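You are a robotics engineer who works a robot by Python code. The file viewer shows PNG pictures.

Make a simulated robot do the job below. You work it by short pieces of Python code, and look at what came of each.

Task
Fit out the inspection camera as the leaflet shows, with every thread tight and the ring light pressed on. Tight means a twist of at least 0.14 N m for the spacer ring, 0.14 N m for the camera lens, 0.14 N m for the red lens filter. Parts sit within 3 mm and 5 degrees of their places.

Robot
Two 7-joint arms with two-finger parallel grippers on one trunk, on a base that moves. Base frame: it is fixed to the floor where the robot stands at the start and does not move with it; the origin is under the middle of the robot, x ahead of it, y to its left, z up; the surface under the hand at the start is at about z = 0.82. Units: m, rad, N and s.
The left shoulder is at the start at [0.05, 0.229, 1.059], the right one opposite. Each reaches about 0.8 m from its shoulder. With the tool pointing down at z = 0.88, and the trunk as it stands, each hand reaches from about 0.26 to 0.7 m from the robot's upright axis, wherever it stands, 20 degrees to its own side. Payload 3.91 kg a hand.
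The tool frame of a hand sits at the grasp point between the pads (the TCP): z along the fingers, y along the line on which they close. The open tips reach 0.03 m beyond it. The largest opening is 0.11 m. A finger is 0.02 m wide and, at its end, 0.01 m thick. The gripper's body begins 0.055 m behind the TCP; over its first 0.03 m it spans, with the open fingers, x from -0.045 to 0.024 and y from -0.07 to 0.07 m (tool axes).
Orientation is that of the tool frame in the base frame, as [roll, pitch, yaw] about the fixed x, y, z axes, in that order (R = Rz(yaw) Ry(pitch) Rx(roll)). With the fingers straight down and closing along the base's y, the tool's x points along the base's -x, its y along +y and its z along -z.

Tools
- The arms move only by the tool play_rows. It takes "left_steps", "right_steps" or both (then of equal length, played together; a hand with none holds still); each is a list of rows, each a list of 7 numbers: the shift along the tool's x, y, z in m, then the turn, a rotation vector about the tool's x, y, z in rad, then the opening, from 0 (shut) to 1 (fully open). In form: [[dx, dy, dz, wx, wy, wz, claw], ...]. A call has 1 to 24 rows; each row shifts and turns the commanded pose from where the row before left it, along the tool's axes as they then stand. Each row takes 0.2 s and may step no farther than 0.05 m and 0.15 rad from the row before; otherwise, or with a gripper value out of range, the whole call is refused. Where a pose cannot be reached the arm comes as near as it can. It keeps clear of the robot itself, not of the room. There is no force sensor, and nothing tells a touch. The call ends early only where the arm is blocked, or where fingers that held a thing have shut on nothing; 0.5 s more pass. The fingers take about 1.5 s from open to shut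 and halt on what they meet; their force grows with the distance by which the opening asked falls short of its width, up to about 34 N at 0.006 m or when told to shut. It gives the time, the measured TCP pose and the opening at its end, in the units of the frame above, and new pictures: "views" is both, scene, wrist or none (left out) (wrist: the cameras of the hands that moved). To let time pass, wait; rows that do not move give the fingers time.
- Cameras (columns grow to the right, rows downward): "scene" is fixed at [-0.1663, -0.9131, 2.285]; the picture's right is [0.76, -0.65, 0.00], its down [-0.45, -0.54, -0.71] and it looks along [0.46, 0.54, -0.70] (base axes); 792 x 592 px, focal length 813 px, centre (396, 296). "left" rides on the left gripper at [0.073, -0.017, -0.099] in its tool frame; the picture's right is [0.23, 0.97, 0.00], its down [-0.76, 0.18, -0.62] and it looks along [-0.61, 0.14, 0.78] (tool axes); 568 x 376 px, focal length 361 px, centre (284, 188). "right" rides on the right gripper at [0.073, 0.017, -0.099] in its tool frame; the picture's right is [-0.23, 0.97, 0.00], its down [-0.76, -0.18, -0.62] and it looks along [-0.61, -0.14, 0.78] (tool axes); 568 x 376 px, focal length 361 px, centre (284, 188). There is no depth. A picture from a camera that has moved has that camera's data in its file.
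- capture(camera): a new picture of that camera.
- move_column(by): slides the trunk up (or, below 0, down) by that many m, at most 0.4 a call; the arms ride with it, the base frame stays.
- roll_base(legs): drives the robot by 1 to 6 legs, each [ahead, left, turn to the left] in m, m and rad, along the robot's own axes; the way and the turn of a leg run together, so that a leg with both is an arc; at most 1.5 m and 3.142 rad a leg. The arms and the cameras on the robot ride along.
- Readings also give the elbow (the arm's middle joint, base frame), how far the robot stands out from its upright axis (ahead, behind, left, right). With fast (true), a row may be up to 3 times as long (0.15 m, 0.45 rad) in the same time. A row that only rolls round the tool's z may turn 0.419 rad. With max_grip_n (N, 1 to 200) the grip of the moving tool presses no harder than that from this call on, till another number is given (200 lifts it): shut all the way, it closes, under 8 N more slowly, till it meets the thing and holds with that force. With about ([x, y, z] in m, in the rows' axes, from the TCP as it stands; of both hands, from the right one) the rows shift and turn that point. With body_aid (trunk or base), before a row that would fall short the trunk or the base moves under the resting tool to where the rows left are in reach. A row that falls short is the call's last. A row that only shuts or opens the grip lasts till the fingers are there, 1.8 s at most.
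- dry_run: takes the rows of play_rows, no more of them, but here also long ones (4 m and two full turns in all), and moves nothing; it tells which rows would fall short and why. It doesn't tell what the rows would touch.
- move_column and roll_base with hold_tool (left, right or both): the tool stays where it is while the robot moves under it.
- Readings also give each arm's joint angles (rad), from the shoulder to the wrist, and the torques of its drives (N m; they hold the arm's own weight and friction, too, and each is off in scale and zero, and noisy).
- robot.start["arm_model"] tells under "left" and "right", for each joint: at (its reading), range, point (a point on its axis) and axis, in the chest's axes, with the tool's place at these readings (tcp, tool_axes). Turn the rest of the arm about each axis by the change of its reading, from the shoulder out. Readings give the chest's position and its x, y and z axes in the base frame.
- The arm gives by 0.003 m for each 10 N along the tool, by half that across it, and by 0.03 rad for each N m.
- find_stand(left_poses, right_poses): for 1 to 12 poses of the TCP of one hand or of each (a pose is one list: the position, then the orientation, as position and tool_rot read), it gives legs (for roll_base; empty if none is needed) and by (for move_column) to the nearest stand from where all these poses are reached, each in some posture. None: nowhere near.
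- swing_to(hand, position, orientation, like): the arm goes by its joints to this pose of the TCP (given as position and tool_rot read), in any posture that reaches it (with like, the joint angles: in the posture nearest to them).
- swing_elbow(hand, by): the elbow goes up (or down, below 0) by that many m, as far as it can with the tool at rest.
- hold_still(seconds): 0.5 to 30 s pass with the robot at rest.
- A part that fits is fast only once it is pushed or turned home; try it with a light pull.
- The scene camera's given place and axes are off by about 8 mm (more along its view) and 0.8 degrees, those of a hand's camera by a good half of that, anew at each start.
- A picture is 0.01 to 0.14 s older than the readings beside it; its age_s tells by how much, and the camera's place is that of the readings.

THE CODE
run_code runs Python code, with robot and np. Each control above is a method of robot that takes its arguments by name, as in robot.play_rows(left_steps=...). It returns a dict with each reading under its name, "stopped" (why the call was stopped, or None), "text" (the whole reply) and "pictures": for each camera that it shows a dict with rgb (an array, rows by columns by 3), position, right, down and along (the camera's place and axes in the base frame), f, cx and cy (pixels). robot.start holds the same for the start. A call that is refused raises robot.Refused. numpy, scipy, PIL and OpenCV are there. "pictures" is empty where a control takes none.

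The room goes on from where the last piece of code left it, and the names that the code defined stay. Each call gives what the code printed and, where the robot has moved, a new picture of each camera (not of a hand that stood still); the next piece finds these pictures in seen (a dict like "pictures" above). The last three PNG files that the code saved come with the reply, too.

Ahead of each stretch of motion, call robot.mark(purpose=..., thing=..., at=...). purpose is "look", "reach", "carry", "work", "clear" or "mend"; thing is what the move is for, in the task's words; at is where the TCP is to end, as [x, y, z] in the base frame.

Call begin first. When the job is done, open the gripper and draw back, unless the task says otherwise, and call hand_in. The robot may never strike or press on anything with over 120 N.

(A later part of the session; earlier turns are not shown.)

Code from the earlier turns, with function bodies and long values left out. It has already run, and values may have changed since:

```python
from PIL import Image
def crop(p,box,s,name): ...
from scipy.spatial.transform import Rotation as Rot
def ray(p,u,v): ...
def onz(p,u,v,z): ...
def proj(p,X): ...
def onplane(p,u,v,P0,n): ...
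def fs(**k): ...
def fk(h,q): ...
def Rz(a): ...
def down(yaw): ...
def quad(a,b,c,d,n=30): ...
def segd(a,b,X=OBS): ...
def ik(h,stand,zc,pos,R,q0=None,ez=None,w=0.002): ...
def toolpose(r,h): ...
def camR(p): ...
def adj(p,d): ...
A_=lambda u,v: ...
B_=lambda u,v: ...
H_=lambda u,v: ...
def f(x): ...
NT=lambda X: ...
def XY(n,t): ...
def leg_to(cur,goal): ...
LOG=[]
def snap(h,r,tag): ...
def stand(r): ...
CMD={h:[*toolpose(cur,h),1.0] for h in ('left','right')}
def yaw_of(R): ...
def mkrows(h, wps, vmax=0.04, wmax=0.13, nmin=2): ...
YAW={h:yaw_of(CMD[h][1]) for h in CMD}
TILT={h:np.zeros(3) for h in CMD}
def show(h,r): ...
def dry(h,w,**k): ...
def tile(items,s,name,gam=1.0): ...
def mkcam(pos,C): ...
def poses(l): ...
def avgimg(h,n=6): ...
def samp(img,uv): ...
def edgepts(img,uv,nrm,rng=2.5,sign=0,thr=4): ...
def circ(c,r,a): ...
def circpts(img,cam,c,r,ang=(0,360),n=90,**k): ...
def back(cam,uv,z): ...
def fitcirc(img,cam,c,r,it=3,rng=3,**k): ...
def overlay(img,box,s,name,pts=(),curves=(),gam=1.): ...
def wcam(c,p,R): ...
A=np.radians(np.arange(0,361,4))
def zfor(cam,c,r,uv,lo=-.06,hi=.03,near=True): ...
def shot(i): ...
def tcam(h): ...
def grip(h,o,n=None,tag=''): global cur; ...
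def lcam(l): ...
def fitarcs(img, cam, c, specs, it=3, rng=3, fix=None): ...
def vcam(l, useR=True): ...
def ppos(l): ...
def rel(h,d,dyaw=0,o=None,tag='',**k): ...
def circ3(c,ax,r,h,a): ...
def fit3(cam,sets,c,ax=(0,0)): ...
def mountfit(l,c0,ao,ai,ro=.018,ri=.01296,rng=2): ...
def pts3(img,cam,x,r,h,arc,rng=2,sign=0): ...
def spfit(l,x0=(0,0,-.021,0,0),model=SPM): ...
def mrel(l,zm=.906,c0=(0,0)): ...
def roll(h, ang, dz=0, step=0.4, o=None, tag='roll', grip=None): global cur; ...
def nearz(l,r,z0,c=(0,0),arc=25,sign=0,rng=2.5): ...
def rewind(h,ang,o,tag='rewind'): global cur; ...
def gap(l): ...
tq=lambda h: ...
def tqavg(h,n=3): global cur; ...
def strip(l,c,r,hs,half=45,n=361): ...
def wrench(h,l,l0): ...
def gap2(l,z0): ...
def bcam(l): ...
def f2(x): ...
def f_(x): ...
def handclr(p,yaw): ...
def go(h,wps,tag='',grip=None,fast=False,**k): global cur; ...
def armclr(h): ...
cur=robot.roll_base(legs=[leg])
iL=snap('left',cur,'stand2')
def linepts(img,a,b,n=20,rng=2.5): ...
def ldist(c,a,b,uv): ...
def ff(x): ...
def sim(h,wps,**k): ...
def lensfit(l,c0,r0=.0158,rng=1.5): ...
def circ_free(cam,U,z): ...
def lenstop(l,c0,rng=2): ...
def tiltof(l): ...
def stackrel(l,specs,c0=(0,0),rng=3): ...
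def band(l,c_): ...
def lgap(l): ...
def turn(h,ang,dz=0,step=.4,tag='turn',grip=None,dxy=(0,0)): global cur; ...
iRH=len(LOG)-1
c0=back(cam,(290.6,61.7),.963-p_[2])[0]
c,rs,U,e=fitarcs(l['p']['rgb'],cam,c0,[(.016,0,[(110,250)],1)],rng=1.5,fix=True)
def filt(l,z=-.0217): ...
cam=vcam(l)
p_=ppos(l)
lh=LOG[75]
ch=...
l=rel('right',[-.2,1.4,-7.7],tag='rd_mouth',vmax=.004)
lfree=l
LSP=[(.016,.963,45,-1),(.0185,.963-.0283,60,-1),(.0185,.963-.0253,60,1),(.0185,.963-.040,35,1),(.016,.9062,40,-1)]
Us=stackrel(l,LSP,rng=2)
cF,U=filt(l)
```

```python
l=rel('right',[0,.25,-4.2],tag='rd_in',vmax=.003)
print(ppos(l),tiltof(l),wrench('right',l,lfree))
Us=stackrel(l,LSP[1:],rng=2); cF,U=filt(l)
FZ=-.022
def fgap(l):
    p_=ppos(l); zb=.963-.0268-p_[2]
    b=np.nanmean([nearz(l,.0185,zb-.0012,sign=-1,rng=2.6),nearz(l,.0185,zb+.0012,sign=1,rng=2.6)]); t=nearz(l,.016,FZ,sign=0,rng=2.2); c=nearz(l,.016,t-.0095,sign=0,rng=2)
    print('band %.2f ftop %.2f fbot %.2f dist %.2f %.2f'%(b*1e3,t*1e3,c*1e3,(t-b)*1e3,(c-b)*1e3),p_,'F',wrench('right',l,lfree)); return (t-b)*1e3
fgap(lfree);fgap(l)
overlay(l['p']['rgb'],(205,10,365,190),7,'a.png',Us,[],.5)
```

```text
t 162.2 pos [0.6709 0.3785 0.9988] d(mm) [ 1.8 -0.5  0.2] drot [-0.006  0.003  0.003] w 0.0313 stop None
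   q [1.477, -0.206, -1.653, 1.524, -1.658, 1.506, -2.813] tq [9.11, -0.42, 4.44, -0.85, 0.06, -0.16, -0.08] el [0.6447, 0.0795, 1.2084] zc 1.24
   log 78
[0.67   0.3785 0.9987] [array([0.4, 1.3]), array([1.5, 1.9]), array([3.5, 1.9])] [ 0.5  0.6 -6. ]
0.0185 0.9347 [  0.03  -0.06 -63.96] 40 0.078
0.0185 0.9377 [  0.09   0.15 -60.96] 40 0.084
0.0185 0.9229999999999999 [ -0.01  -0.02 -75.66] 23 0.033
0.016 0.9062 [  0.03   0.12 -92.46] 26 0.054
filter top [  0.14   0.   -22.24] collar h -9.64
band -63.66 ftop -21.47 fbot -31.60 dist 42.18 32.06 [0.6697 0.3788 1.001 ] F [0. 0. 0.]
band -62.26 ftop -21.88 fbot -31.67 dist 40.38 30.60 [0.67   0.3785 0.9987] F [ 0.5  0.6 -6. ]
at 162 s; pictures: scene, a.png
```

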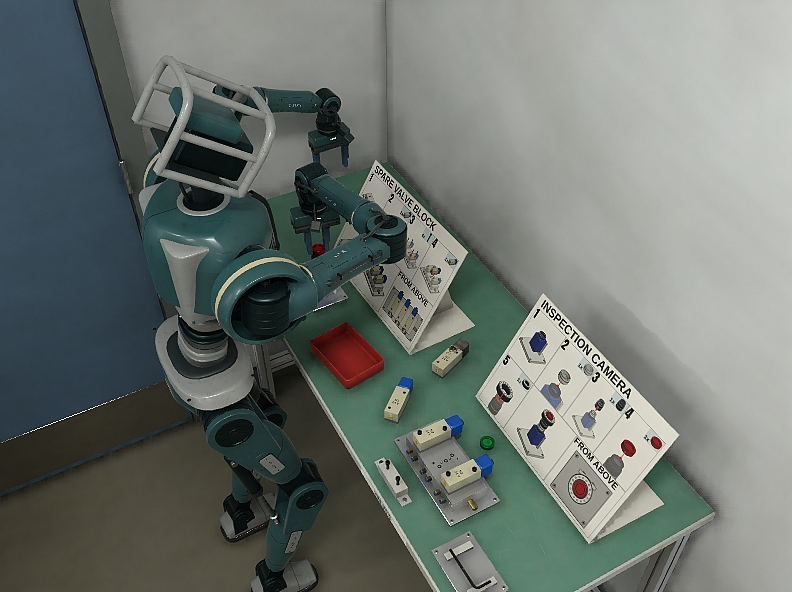

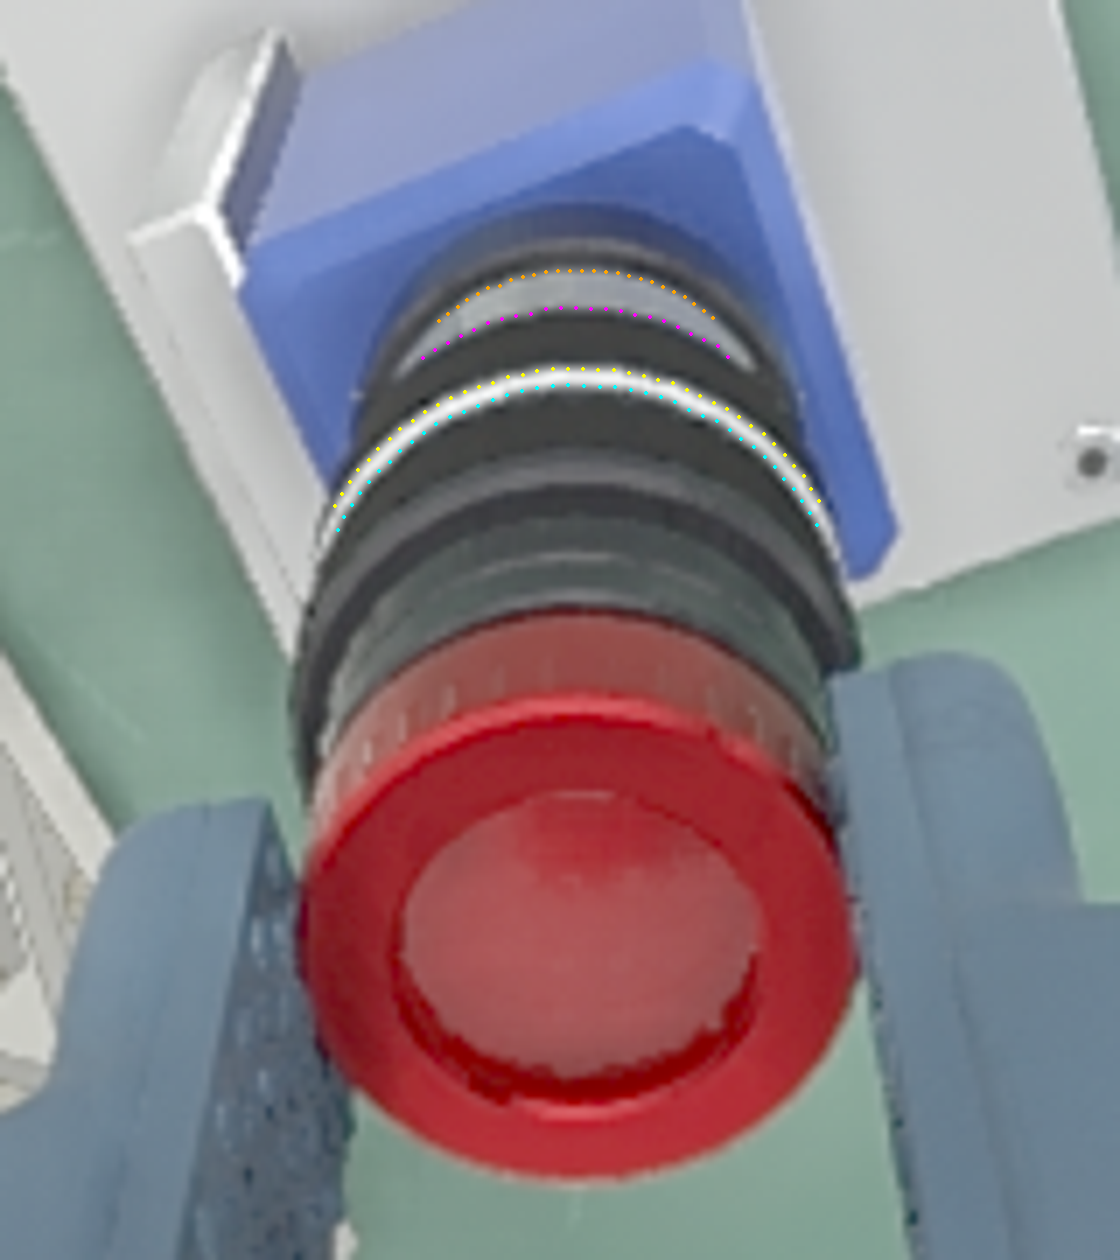

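```python
print(robot.dry_run(right_steps=[[0,0,0,0,0,.407,0]]*14)['text'])
robot.mark(purpose='work',thing='red lens filter',at=[0.67,0.3785,0.996])
l=turn('right',1.6,step=.3); fgap(l)
l=turn('right',4.1); fgap(l); armclr('right')
tile([(LOG[-2]['p'],(225,40,355,190)),(LOG[-1]['p'],(225,40,355,190))],6,'a.png',.5)
```

```text
every row is in reach
t 163.8 pos [0.6711 0.378  0.9984] d(mm) [ 2.  -1.  -0.2] drot [-0.006  0.002  0.004] w 0.0313 stop None
   q [1.445, -0.202, -1.625, 1.524, -1.691, 1.538, -1.222] tq [9.37, -2.28, 4.8, -0.1, 0.18, -0.22, 0.01] el [0.6413, 0.0796, 1.2001] zc 1.2399
   log 79
band -61.46 ftop -21.67 fbot -31.41 dist 39.80 30.06 [0.6699 0.3779 0.9987] F [-1.6  2.9 -4.9]
t 166.4 pos [0.6699 0.3769 0.9979] d(mm) [ 0.8 -2.1 -0.7] drot [-0.004 -0.001  0.001] w 0.0313 stop None
   q [1.234, -0.209, -1.447, 1.527, -1.915, 1.744, 2.836] tq [9.62, -2.7, 4.84, 0.62, -0.03, 0.16, -0.1] el [0.6314, 0.0843, 1.142] zc 1.2397
   log 80
band -60.44 ftop -21.23 fbot -30.75 dist 39.21 29.69 [0.6693 0.378  0.9974] F [-5.1  1.2 -1.7]
forearm axis clr 0.214 elbow nt [0.602 0.2  ]
at 166 s; pictures: scene, right, a.png
```

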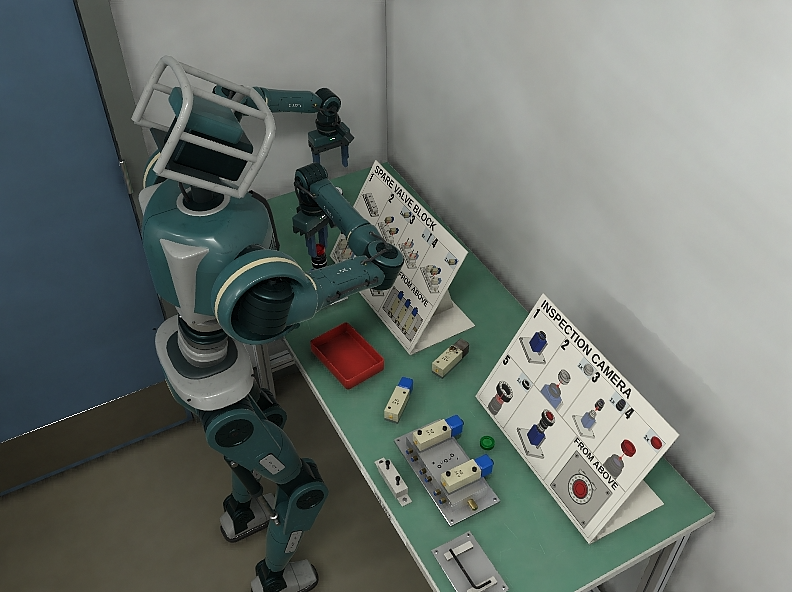

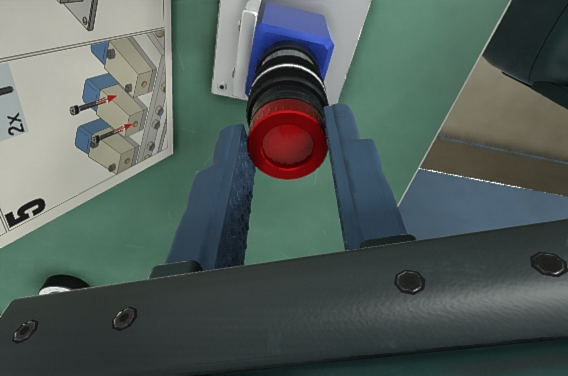

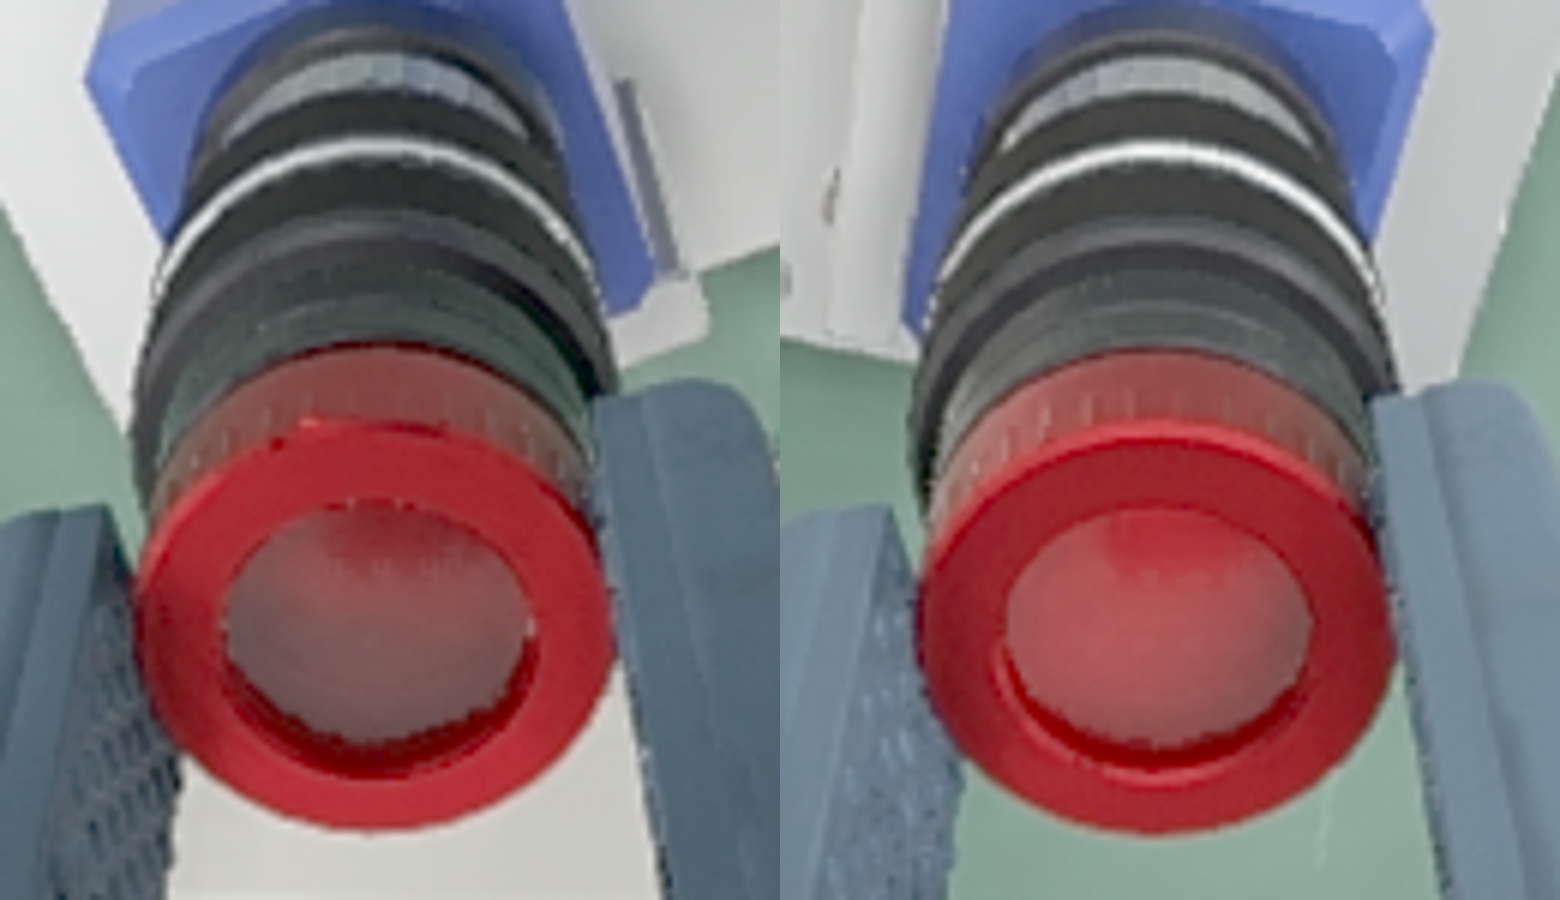

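```python
FZ=-.021; dist=[]; seated=False
def lag(h): return Rot.from_matrix(toolpose(cur,h)[1]@CMD[h][1].T).as_rotvec()[2]
for s_ in range(2):
    l=rewind('right',5.7,.042); dist.append(fgap(l)); lfree=l; stackrel(l,LSP[1:3],rng=2.5)
    grip('right',0,22,'regrip')
    for k in range(2):
        l=turn('right',2.85,dz=.15); fgap(l)
        if tq('right')>.1 or lag('right')>.011: seated=True; break
    if seated: break
print(dist,seated)
tile([(LOG[-2]['p'],(225,40,355,190)),(LOG[-1]['p'],(225,40,355,190))],6,'a.png',.5)
```

```text
t 170.1 pos [0.6693 0.3787 0.9964] d(mm) [ 0.2 -0.3 -2.2] drot [-0.007  0.     0.002] w 0.0422 stop None
   q [1.499, -0.209, -1.679, 1.525, -1.635, 1.477, -2.808] tq [11.35, -0.72, 5.89, -0.73, -0.07, 0.16, -0.01] el [0.6457, 0.0831, 1.216] zc 1.2401
   log 81
band -60.00 ftop -20.49 fbot -30.69 dist 39.51 29.32 [0.6689 0.379  0.9966] F [ 0.5 -0.2  0.2]
0.0185 0.9347 [  0.75  -0.48 -61.91] 40 0.085
0.0185 0.9377 [  0.82  -0.32 -58.91] 40 0.05
t 171.1 pos [0.6701 0.3787 0.9964] d(mm) [ 1.  -0.3 -2.2] drot [-0.007  0.     0.004] w 0.0313 stop None
   q [1.499, -0.209, -1.679, 1.524, -1.637, 1.477, -2.812] tq [10.62, -0.51, 5.83, -0.67, 0.07, 0.09, -0.09] el [0.6457, 0.0831, 1.216] zc 1.2401
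   log 82
t 173.2 pos [0.6695 0.3778 0.9957] d(mm) [ 0.4 -1.2 -2.7] drot [-0.007 -0.001 -0.007] w 0.0311 stop None
   q [1.412, -0.202, -1.604, 1.525, -1.728, 1.567, 0.038] tq [10.72, -2.58, 6.66, -0.32, -0.13, -0.53, 0.0] el [0.6432, 0.0786, 1.1922] zc 1.2402
   log 83
band -59.85 ftop nan fbot nan dist nan nan [0.669 0.378 0.996] F [-0.5  4.9 -0.6]
t 175.7 pos [0.6699 0.3796 0.9963] d(mm) [ 0.8  0.6 -2. ] drot [-0.005 -0.002 -0.004] w 0.0311 stop None
   q [1.241, -0.208, -1.457, 1.527, -1.906, 1.73, 2.843] tq [11.97, -2.56, 6.5, 1.26, -0.06, 0.11, -0.06] el [0.6306, 0.0834, 1.1461] zc 1.2396
   log 84
band -59.64 ftop -20.73 fbot -30.51 dist 38.91 29.13 [0.6694 0.3794 0.9961] F [-6.3 -2.4  6.1]
t 179.8 pos [0.67   0.3782 0.9979] d(mm) [ 0.9 -0.8 -0.4] drot [-0.003  0.002  0.006] w 0.0419 stop None
   q [1.504, -0.208, -1.681, 1.525, -1.628, 1.473, -2.812] tq [11.08, -0.58, 5.94, -0.56, -0.04, 0.17, 0.0] el [0.6471, 0.0811, 1.2184] zc 1.2398
   log 85
band -59.79 ftop -20.94 fbot -30.99 dist 38.85 28.80 [0.6691 0.3785 0.9972] F [-0.6 -0.6  0.2]
0.0185 0.9347 [  0.68  -0.02 -62.5 ] 40 0.07
0.0185 0.9377 [  0.76   0.13 -59.5 ] 40 0.067
t 180.8 pos [0.6689 0.3786 0.9944] d(mm) [-0.2 -0.4 -3.9] drot [-0.004  0.003  0.004] w 0.031 stop None
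   q [1.503, -0.208, -1.682, 1.524, -1.63, 1.471, -2.813] tq [10.85, -0.26, 6.01, -0.59, 0.11, 0.09, -0.1] el [0.6464, 0.0833, 1.2172] zc 1.2398
   log 86
t 182.9 pos [0.6688 0.3781 0.9941] d(mm) [-0.3 -0.9 -4. ] drot [-0.003 -0.002  0.001] w 0.031 stop None
   q [1.419, -0.201, -1.611, 1.527, -1.719, 1.555, 0.033] tq [11.1, -2.61, 6.08, 0.88, 0.23, -0.25, 0.03] el [0.6424, 0.0789, 1.1937] zc 1.2398
   log 87
band -58.36 ftop -21.53 fbot -30.03 dist 36.83 28.34 [0.6691 0.378  0.9953] F [-4.4  0.4  2. ]
t 185.6 pos [0.6695 0.3772 0.9948] d(mm) [ 0.4 -1.8 -3.2] drot [-0.004 -0.004  0.002] w 0.031 stop None
   q [1.241, -0.206, -1.461, 1.529, -1.906, 1.726, 2.84] tq [12.55, -4.42, 7.01, 2.25, 0.13, 0.03, -0.03] el [0.6302, 0.0815, 1.1452] zc 1.2406
   log 88
band -58.25 ftop -20.18 fbot -30.34 dist 38.07 27.91 [0.6695 0.3784 0.9954] F [-7.7  0.1  8.6]
[np.float64(39.51225164817004), np.float64(38.84729244668273)] False
at 186 s; pictures: scene, a.png
```

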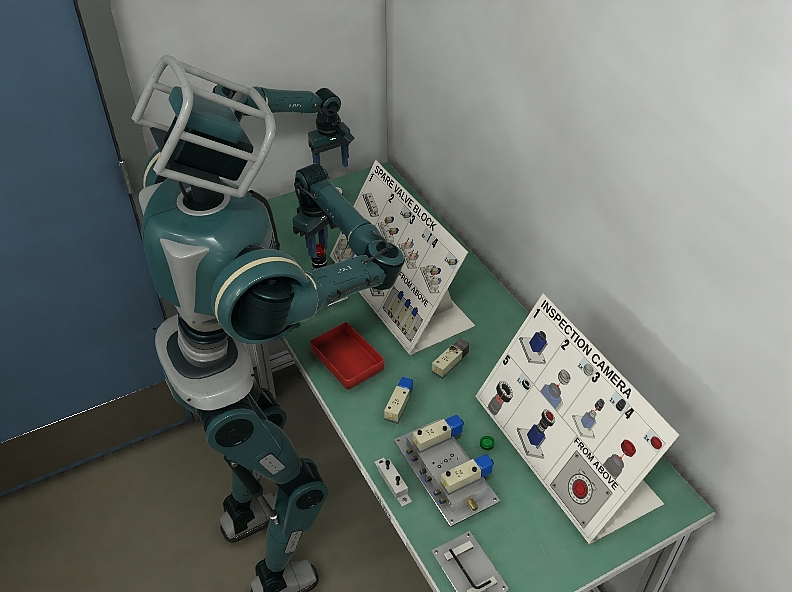

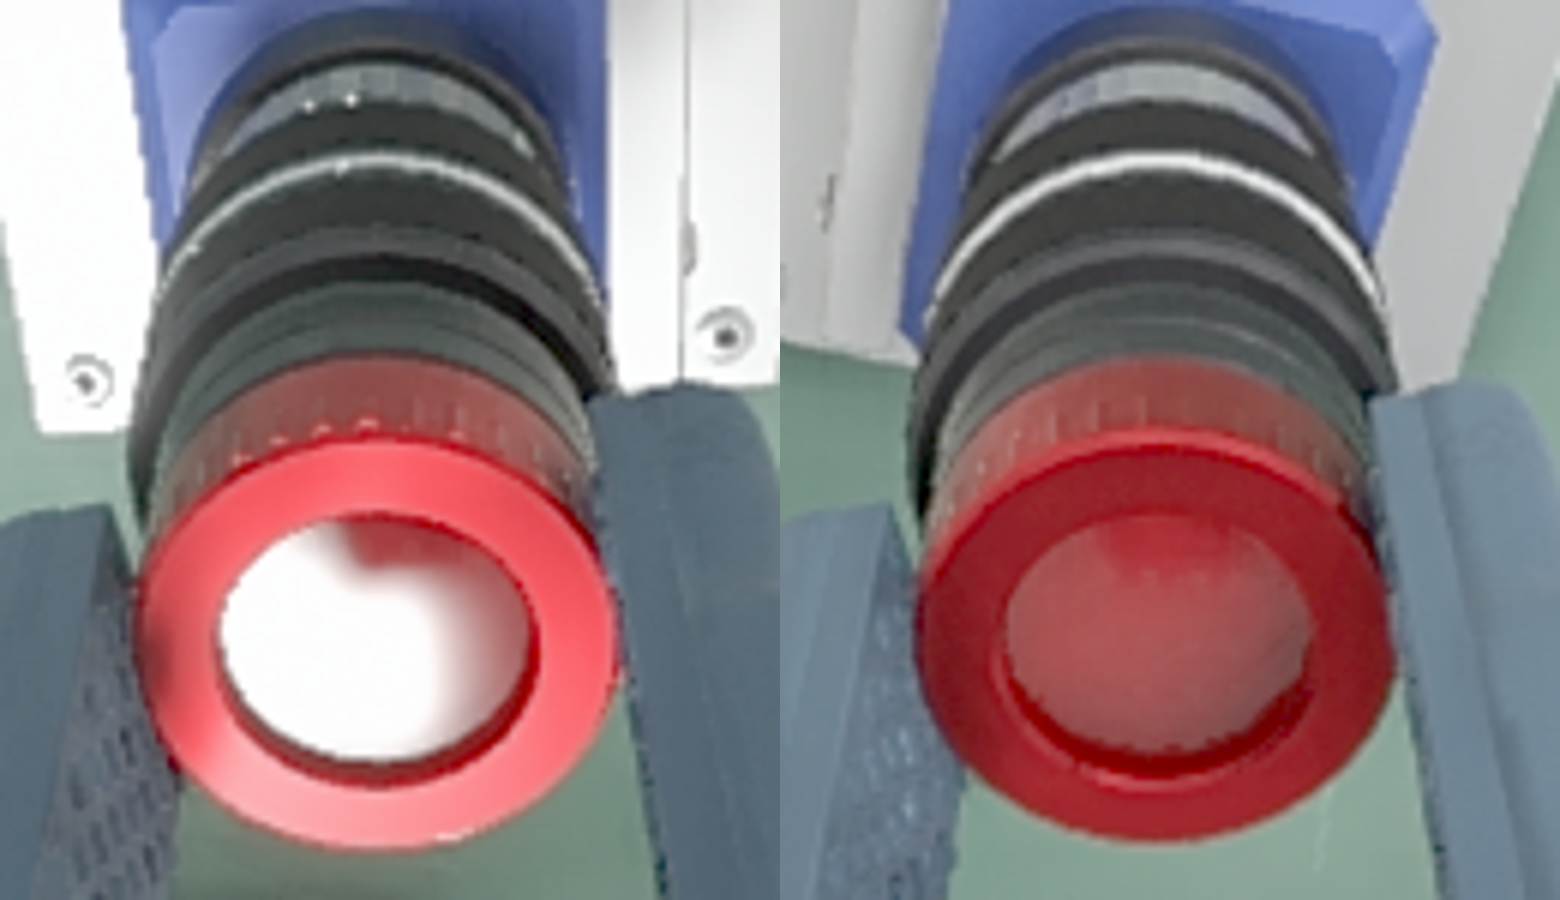

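```python
for s_ in range(2):
    l=rewind('right',5.7,.042); dist.append(fgap(l)); lfree=l; stackrel(l,LSP[1:3],rng=2.5)
    if len(dist)>3 and dist[-2]-dist[-1]<.35: break
    grip('right',0,24,'regrip')
    for k in range(3):
        l=turn('right',1.9,dz=.1,dxy=(.7,0) if (s_,k)==(0,0) else (0,0)); fgap(l)
        if tq('right')>.085 or lag('right')>.0085: seated=True; break
    if seated: break
print(dist,seated)
tile([(LOG[-2]['p'],(225,40,355,190)),(LOG[-1]['p'],(225,40,355,190))],6,'a.png',.5)
```

```text
t 190.0 pos [0.6692 0.3777 0.9952] d(mm) [ 0.1 -1.3 -2.8] drot [-0.005  0.001  0.004] w 0.0417 stop None
   q [1.503, -0.208, -1.679, 1.527, -1.635, 1.473, -2.808] tq [10.75, -0.5, 5.92, -0.8, -0.09, 0.07, -0.03] el [0.6407, 0.0808, 1.2183] zc 1.2395
   log 89
band -59.09 ftop -20.69 fbot -31.59 dist 38.40 27.50 [0.6691 0.3787 0.9958] F [ 0.8  1.  -1.1]
0.0185 0.9347 [  0.62  -0.27 -61.14] 40 0.073
0.0185 0.9377 [  0.67  -0.09 -58.14] 40 0.075
t 191.0 pos [0.6698 0.3776 0.9951] d(mm) [ 0.7 -1.4 -2.9] drot [-0.005 -0.001  0.002] w 0.0307 stop None
   q [1.503, -0.208, -1.681, 1.525, -1.635, 1.473, -2.81] tq [10.62, -0.34, 5.87, -0.63, -0.02, 0.12, -0.09] el [0.6473, 0.0799, 1.2161] zc 1.2395
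   log 90
t 192.7 pos [0.6699 0.3769 0.9953] d(mm) [ 0.1 -2.1 -2.6] drot [-0.006 -0.002  0.005] w 0.0304 stop None
   q [1.449, -0.202, -1.637, 1.524, -1.688, 1.525, -0.918] tq [11.7, -0.82, 7.69, -0.28, -0.27, -0.49, 0.24] el [0.6453, 0.0776, 1.2039] zc 1.2412
   log 91
band -58.56 ftop -21.01 fbot -30.72 dist 37.56 27.84 [0.6698 0.3776 0.9962] F [-1.2 -0.4  5.4]
[np.float64(39.51225164817004), np.float64(38.84729244668273), np.float64(38.396311826820906)] True
at 193 s; pictures: scene, right, a.png
```

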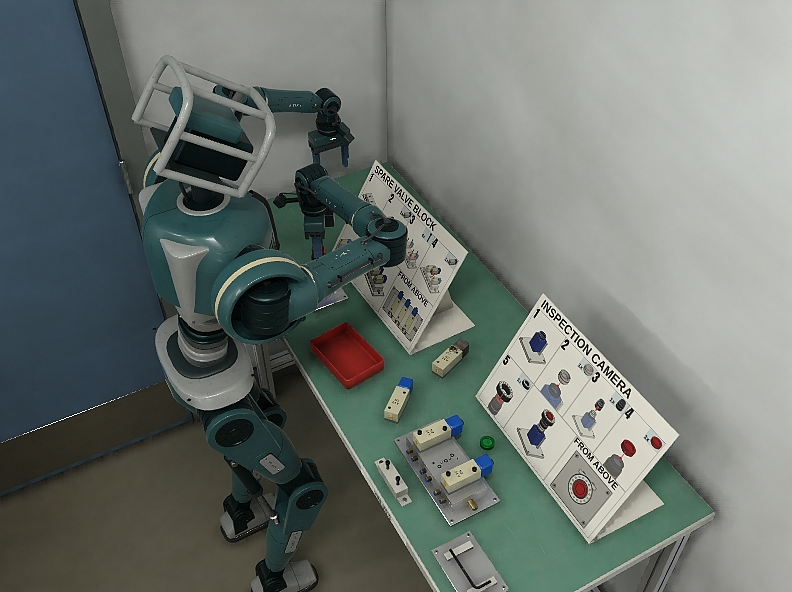

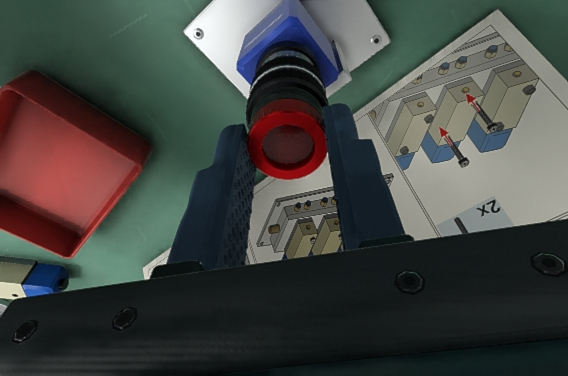

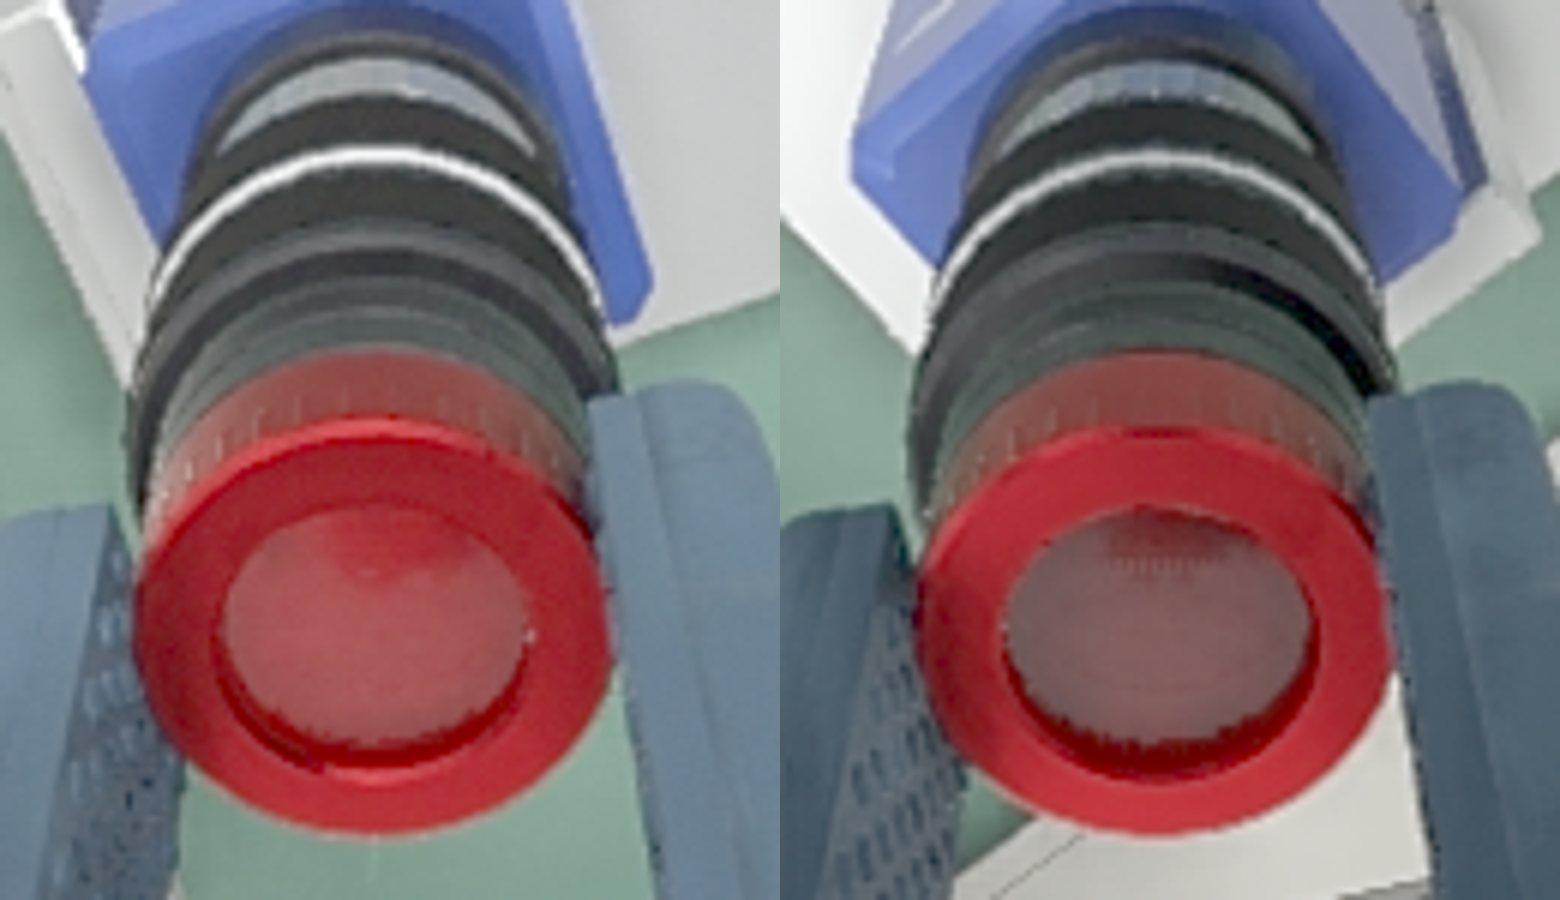

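```python
l=roll('right',0.35,step=.18,grip=26); fgap(l)
rows=[]
for L_ in LOG[-2:]:
    a,s1=strip(L_,[0,0,-.021],.016,np.linspace(0,-.014,80),half=50,n=1000); rows.append(s1)
Image.fromarray((255*np.clip(np.vstack(rows)/160,0,1)**.6).astype(np.uint8)).save('a.png')
```

```text
t 193.4 pos [0.6698 0.3785 0.9951] d(mm) [-0.  -0.5 -2.8] drot [-0.005 -0.     0.002] w 0.0312 stop None
   q [1.44, -0.202, -1.63, 1.525, -1.698, 1.532, -0.567] tq [11.19, -0.93, 6.65, -0.58, -0.5, -0.48, 0.04] el [0.6451, 0.0783, 1.1982] zc 1.2412
   log 92
band -57.09 ftop -20.00 fbot -29.50 dist 37.08 27.59 [0.6691 0.3785 0.9959] F [-0.4  0.6  2. ]
at 193 s; pictures: scene, right, a.png
```

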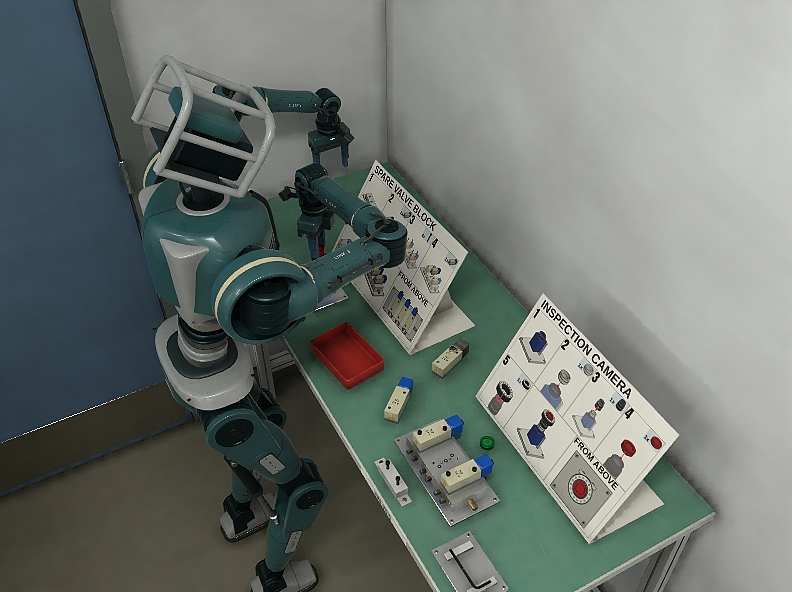

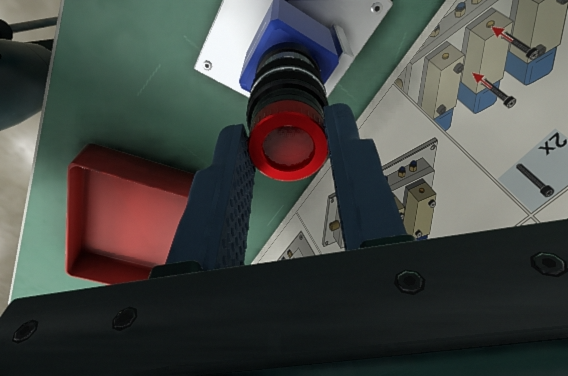

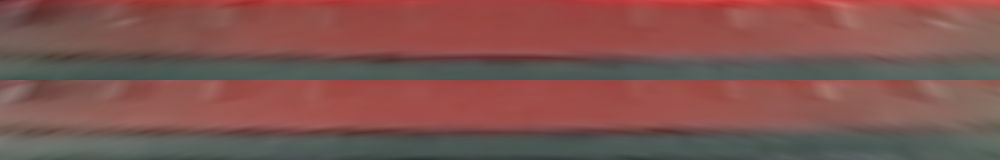

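```python
l=roll('right',0.275,step=.28); fgap(l)
rows=[]
for L_ in LOG[-3:]:
    a,s1=strip(L_,[0,0,-.0205],.016,np.linspace(0,-.014,80),half=50,n=1000); rows.append(s1)
Image.fromarray((255*np.clip(np.vstack(rows)/160,0,1)**.6).astype(np.uint8)).save('a.png')
```

```text
t 193.9 pos [0.6708 0.3783 0.9961] d(mm) [ 1.  -0.7 -1.8] drot [-0.003  0.004  0.01 ] w 0.0305 stop None
   q [1.431, -0.202, -1.623, 1.524, -1.703, 1.539, -0.302] tq [11.21, -0.91, 5.99, -0.85, -0.35, 0.13, 0.23] el [0.6439, 0.0767, 1.1977] zc 1.2412
   log 93
band -60.98 ftop -19.59 fbot -28.12 dist 41.40 32.87 [0.6692 0.3794 0.9964] F [0.4 0.8 0.3]
at 194 s; pictures: scene, right, a.png
```

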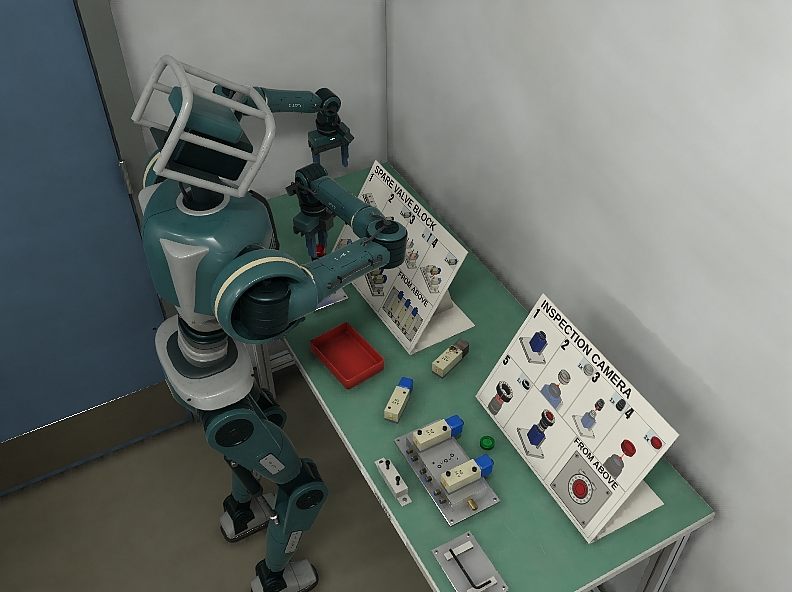

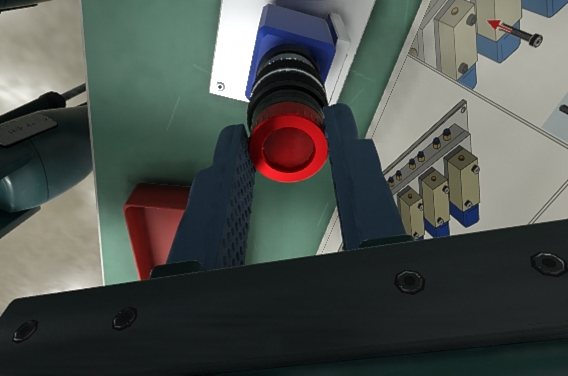

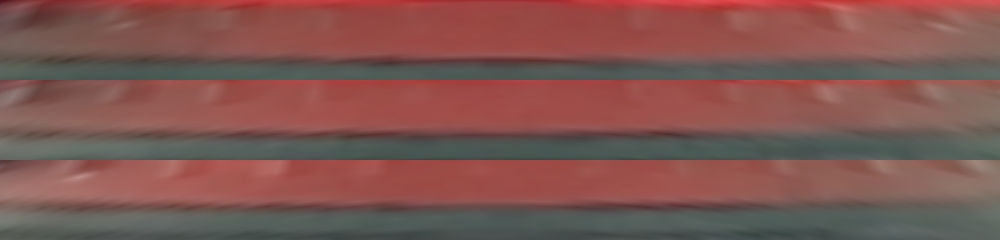

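```python
robot.mark(purpose='clear',thing='red lens filter',at=[0.63,0.08,1.12])
l=shot(grip('right',0.05,None,'release'))
TILT['right']=np.zeros(3)
wr=[([0.669,0.376,1.045],None,None),([0.655,0.27,1.10],YAW['right']+.1,None),([0.63,0.08,1.12],YAW['right']+.3,0.08)]
sim('right',wr,vmax=.038)
l=shot(go('right',wr,'r_park',vmax=.038))
l=LOG[iRH]; cam=vcam(l); p_=ppos(l)
for z in (.832,.838,.835):
    c,r_,uv,e=fitcirc(l['p']['rgb'],cam,back(cam,(287.3,64.5),z-p_[2])[0],.027,sign=-1,rng=4); c2,r2,uv2,e=fitcirc(l['p']['rgb'],cam,c,.0183,sign=1,rng=3); print(c+p_,r_,r2)
    c3,r3,_,_=fitcirc(LOG[iL]['p']['rgb'],bcam(LOG[iL]),back(bcam(LOG[iL]),(448,132.3),z)[0],.0275,sign=-1); print('   ',c3,r3)
overlay(l['p']['rgb'],(222,0,352,125),9,'a.png',[uv,uv2],[proj(cam,circ(c+[0,0,dz],r_,A)) for dz,r_ in ((-.016,.028),(-.016,.0165))],.45)
```

```text
t 194.7 pos [0.6698 0.3775 0.9968] d(mm) [-0.  -1.5 -1.1] drot [-0.002  0.002  0.001] w 0.0497 stop None
   q [1.431, -0.202, -1.623, 1.522, -1.703, 1.539, -0.293] tq [11.24, -1.44, 5.78, -0.07, -0.06, 0.11, -0.01] el [0.6439, 0.0767, 1.1977] zc 1.2412
   log 94
max step 0.043 0.04
1 [0.669 0.376 1.047] [ 1.51 -0.19 -1.53  1.55 -1.63  1.62 -0.28] 0.000 el [0.619 0.196] 1.224 fore 0.242 hand 0.148
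3 [0.661 0.316 1.087] [ 1.56 -0.01 -1.45  1.76 -1.55  1.69 -0.31] 0.000 el [0.629 0.139] 1.242 fore 0.248 hand 0.167
5 [0.651 0.241 1.105] [ 1.58  0.23 -1.4   1.97 -1.5   1.73 -0.41] 0.000 el [0.625 0.064] 1.246 fore 0.268 hand 0.175
7 [0.642 0.169 1.115] [ 1.57  0.48 -1.34  2.12 -1.45  1.76 -0.57] 0.000 el [ 0.604 -0.007] 1.245 fore 0.291 hand 0.179
9 [0.633 0.099 1.12 ] [ 1.55  0.72 -1.3   2.21 -1.42  1.79 -0.79] 0.000 el [ 0.565 -0.073] 1.242 fore 0.308 hand 0.181
10 [0.63 0.08 1.12] [ 1.54  0.79 -1.28  2.23 -1.42  1.79 -0.87] 0.000 el [ 0.552 -0.09 ] 1.241 fore 0.310 hand 0.181
11 every row is in reach
t 197.4 pos [0.6296 0.0804 1.1189] d(mm) [-0.4  0.4 -1.1] drot [-0.004  0.005  0.002] w 0.0803 stop None
   q [1.595, 0.799, -1.337, 2.231, -1.398, 1.761, -0.874] tq [9.62, -0.24, 4.66, -1.62, -0.14, 0.2, -0.02] el [0.525, -0.1942, 1.2493] zc 1.2395
   log 95
[0.9433 0.6935 0.832 ] 0.027922496822012213 0.01899275205998141
    [0.948  0.6935 0.832 ] 0.027754823712599505
[0.9434 0.6913 0.838 ] 0.027107082902961738 0.01843824619326922
    [0.9446 0.6902 0.838 ] 0.0274408080725502
[0.9433 0.6924 0.835 ] 0.027514790255475607 0.018715499308357902
    [0.9463 0.6918 0.835 ] 0.02759781559072275
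at 197 s; pictures: scene, right, a.png
```

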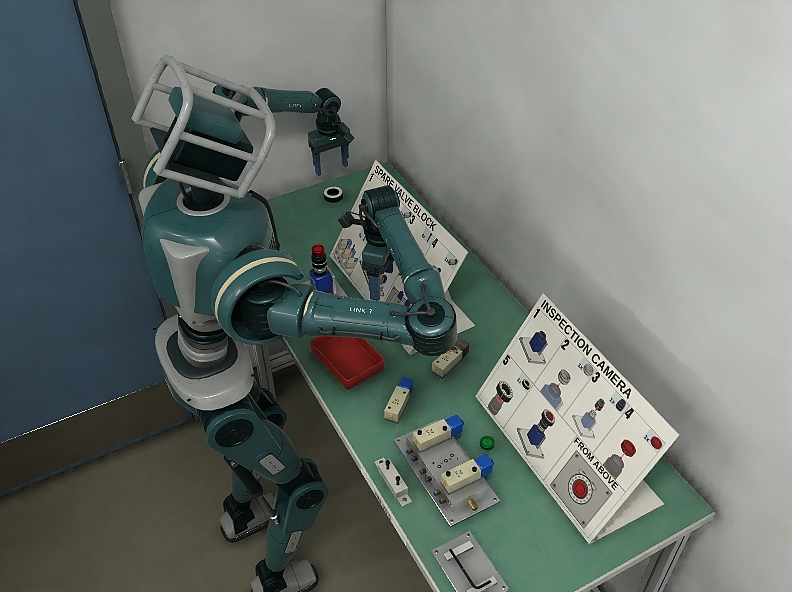

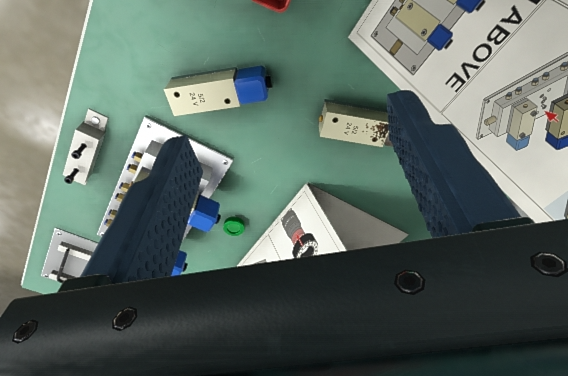

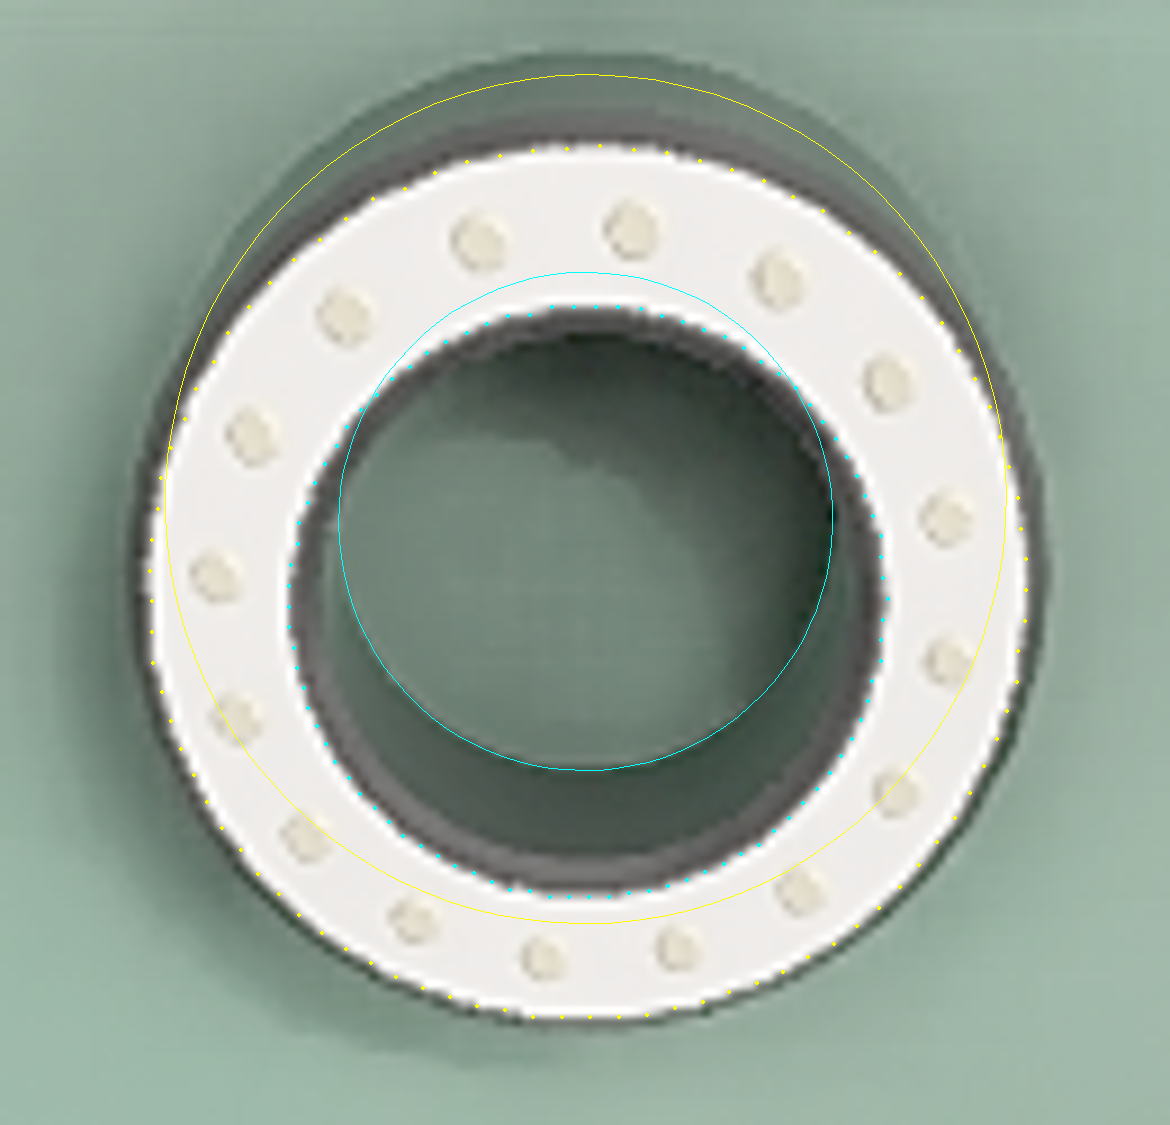

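```python
robot.mark(purpose='reach',thing='ring light',at=[0.9433,0.692,0.853])
c,r_,uvH,e=fitcirc(l['p']['rgb'],cam,back(cam,(287.3,64.5),.836-p_[2])[0],.027,sign=-1,rng=4)
TILT['left']=np.array([0.004,0,0])
w=[(CMD['left'][0]+c+[0,0,.019],None,0.072)]; dry('left',w,vmax=.03)
l=shot(go('left',w,'rg_at',vmax=.03)); armclr('left'); iRA=len(LOG)-1
cam=vcam(l); p_=ppos(l); print(p_,tiltof(l))
c,r_,uvA,e=fitcirc(l['p']['rgb'],cam,[0,0,-.019],.0274,sign=-1,rng=5)
for z in (.834,.836,.838):
    for i,U in ((iRH,uvH),(iRA,uvA)):
        c,r_=circ_free(vcam(LOG[i]),[U],z-ppos(LOG[i])[2]); print(i,(c*1e3).round(2),c+ppos(LOG[i]),round(r_*1e3,2))
overlay(l['p']['rgb'],(180,40,410,230),5,'a.png',[uvA],[],.5)
```

```text
5 every row is in reach
t 198.8 pos [0.9427 0.6915 0.8547] d(mm) [-2.   1.9 -0.2] drot [-0.003 -0.005  0.006] w 0.0719 stop None
   q [1.323, 0.82, -1.946, 0.691, -1.232, 1.087, -1.749] tq [13.49, 3.39, 3.02, -1.47, 0.11, 0.09, 0.24] el [0.6736, 0.6726, 1.1747] zc 1.2396
   log 96
forearm axis clr 0.260 elbow nt [0.535 0.789]
[0.9432 0.6921 0.8547] [array([-3.5, -0.9]), array([-3.9, -0.9]), array([-4.9, -1.1])]
74 [   1.62    4.37 -116.07] [0.9433 0.6928 0.834 ] 27.65
96 [ -0.22   1.73 -20.72] [0.943  0.6939 0.834 ] 27.97
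74 [   1.66    3.65 -114.07] [0.9433 0.6921 0.836 ] 27.38
96 [ -0.1    0.41 -18.72] [0.9431 0.6925 0.836 ] 27.45
74 [   1.7     2.93 -112.07] [0.9434 0.6913 0.838 ] 27.11
96 [  0.01  -0.92 -16.72] [0.9432 0.6912 0.838 ] 26.93
at 199 s; pictures: scene, left, a.png
```

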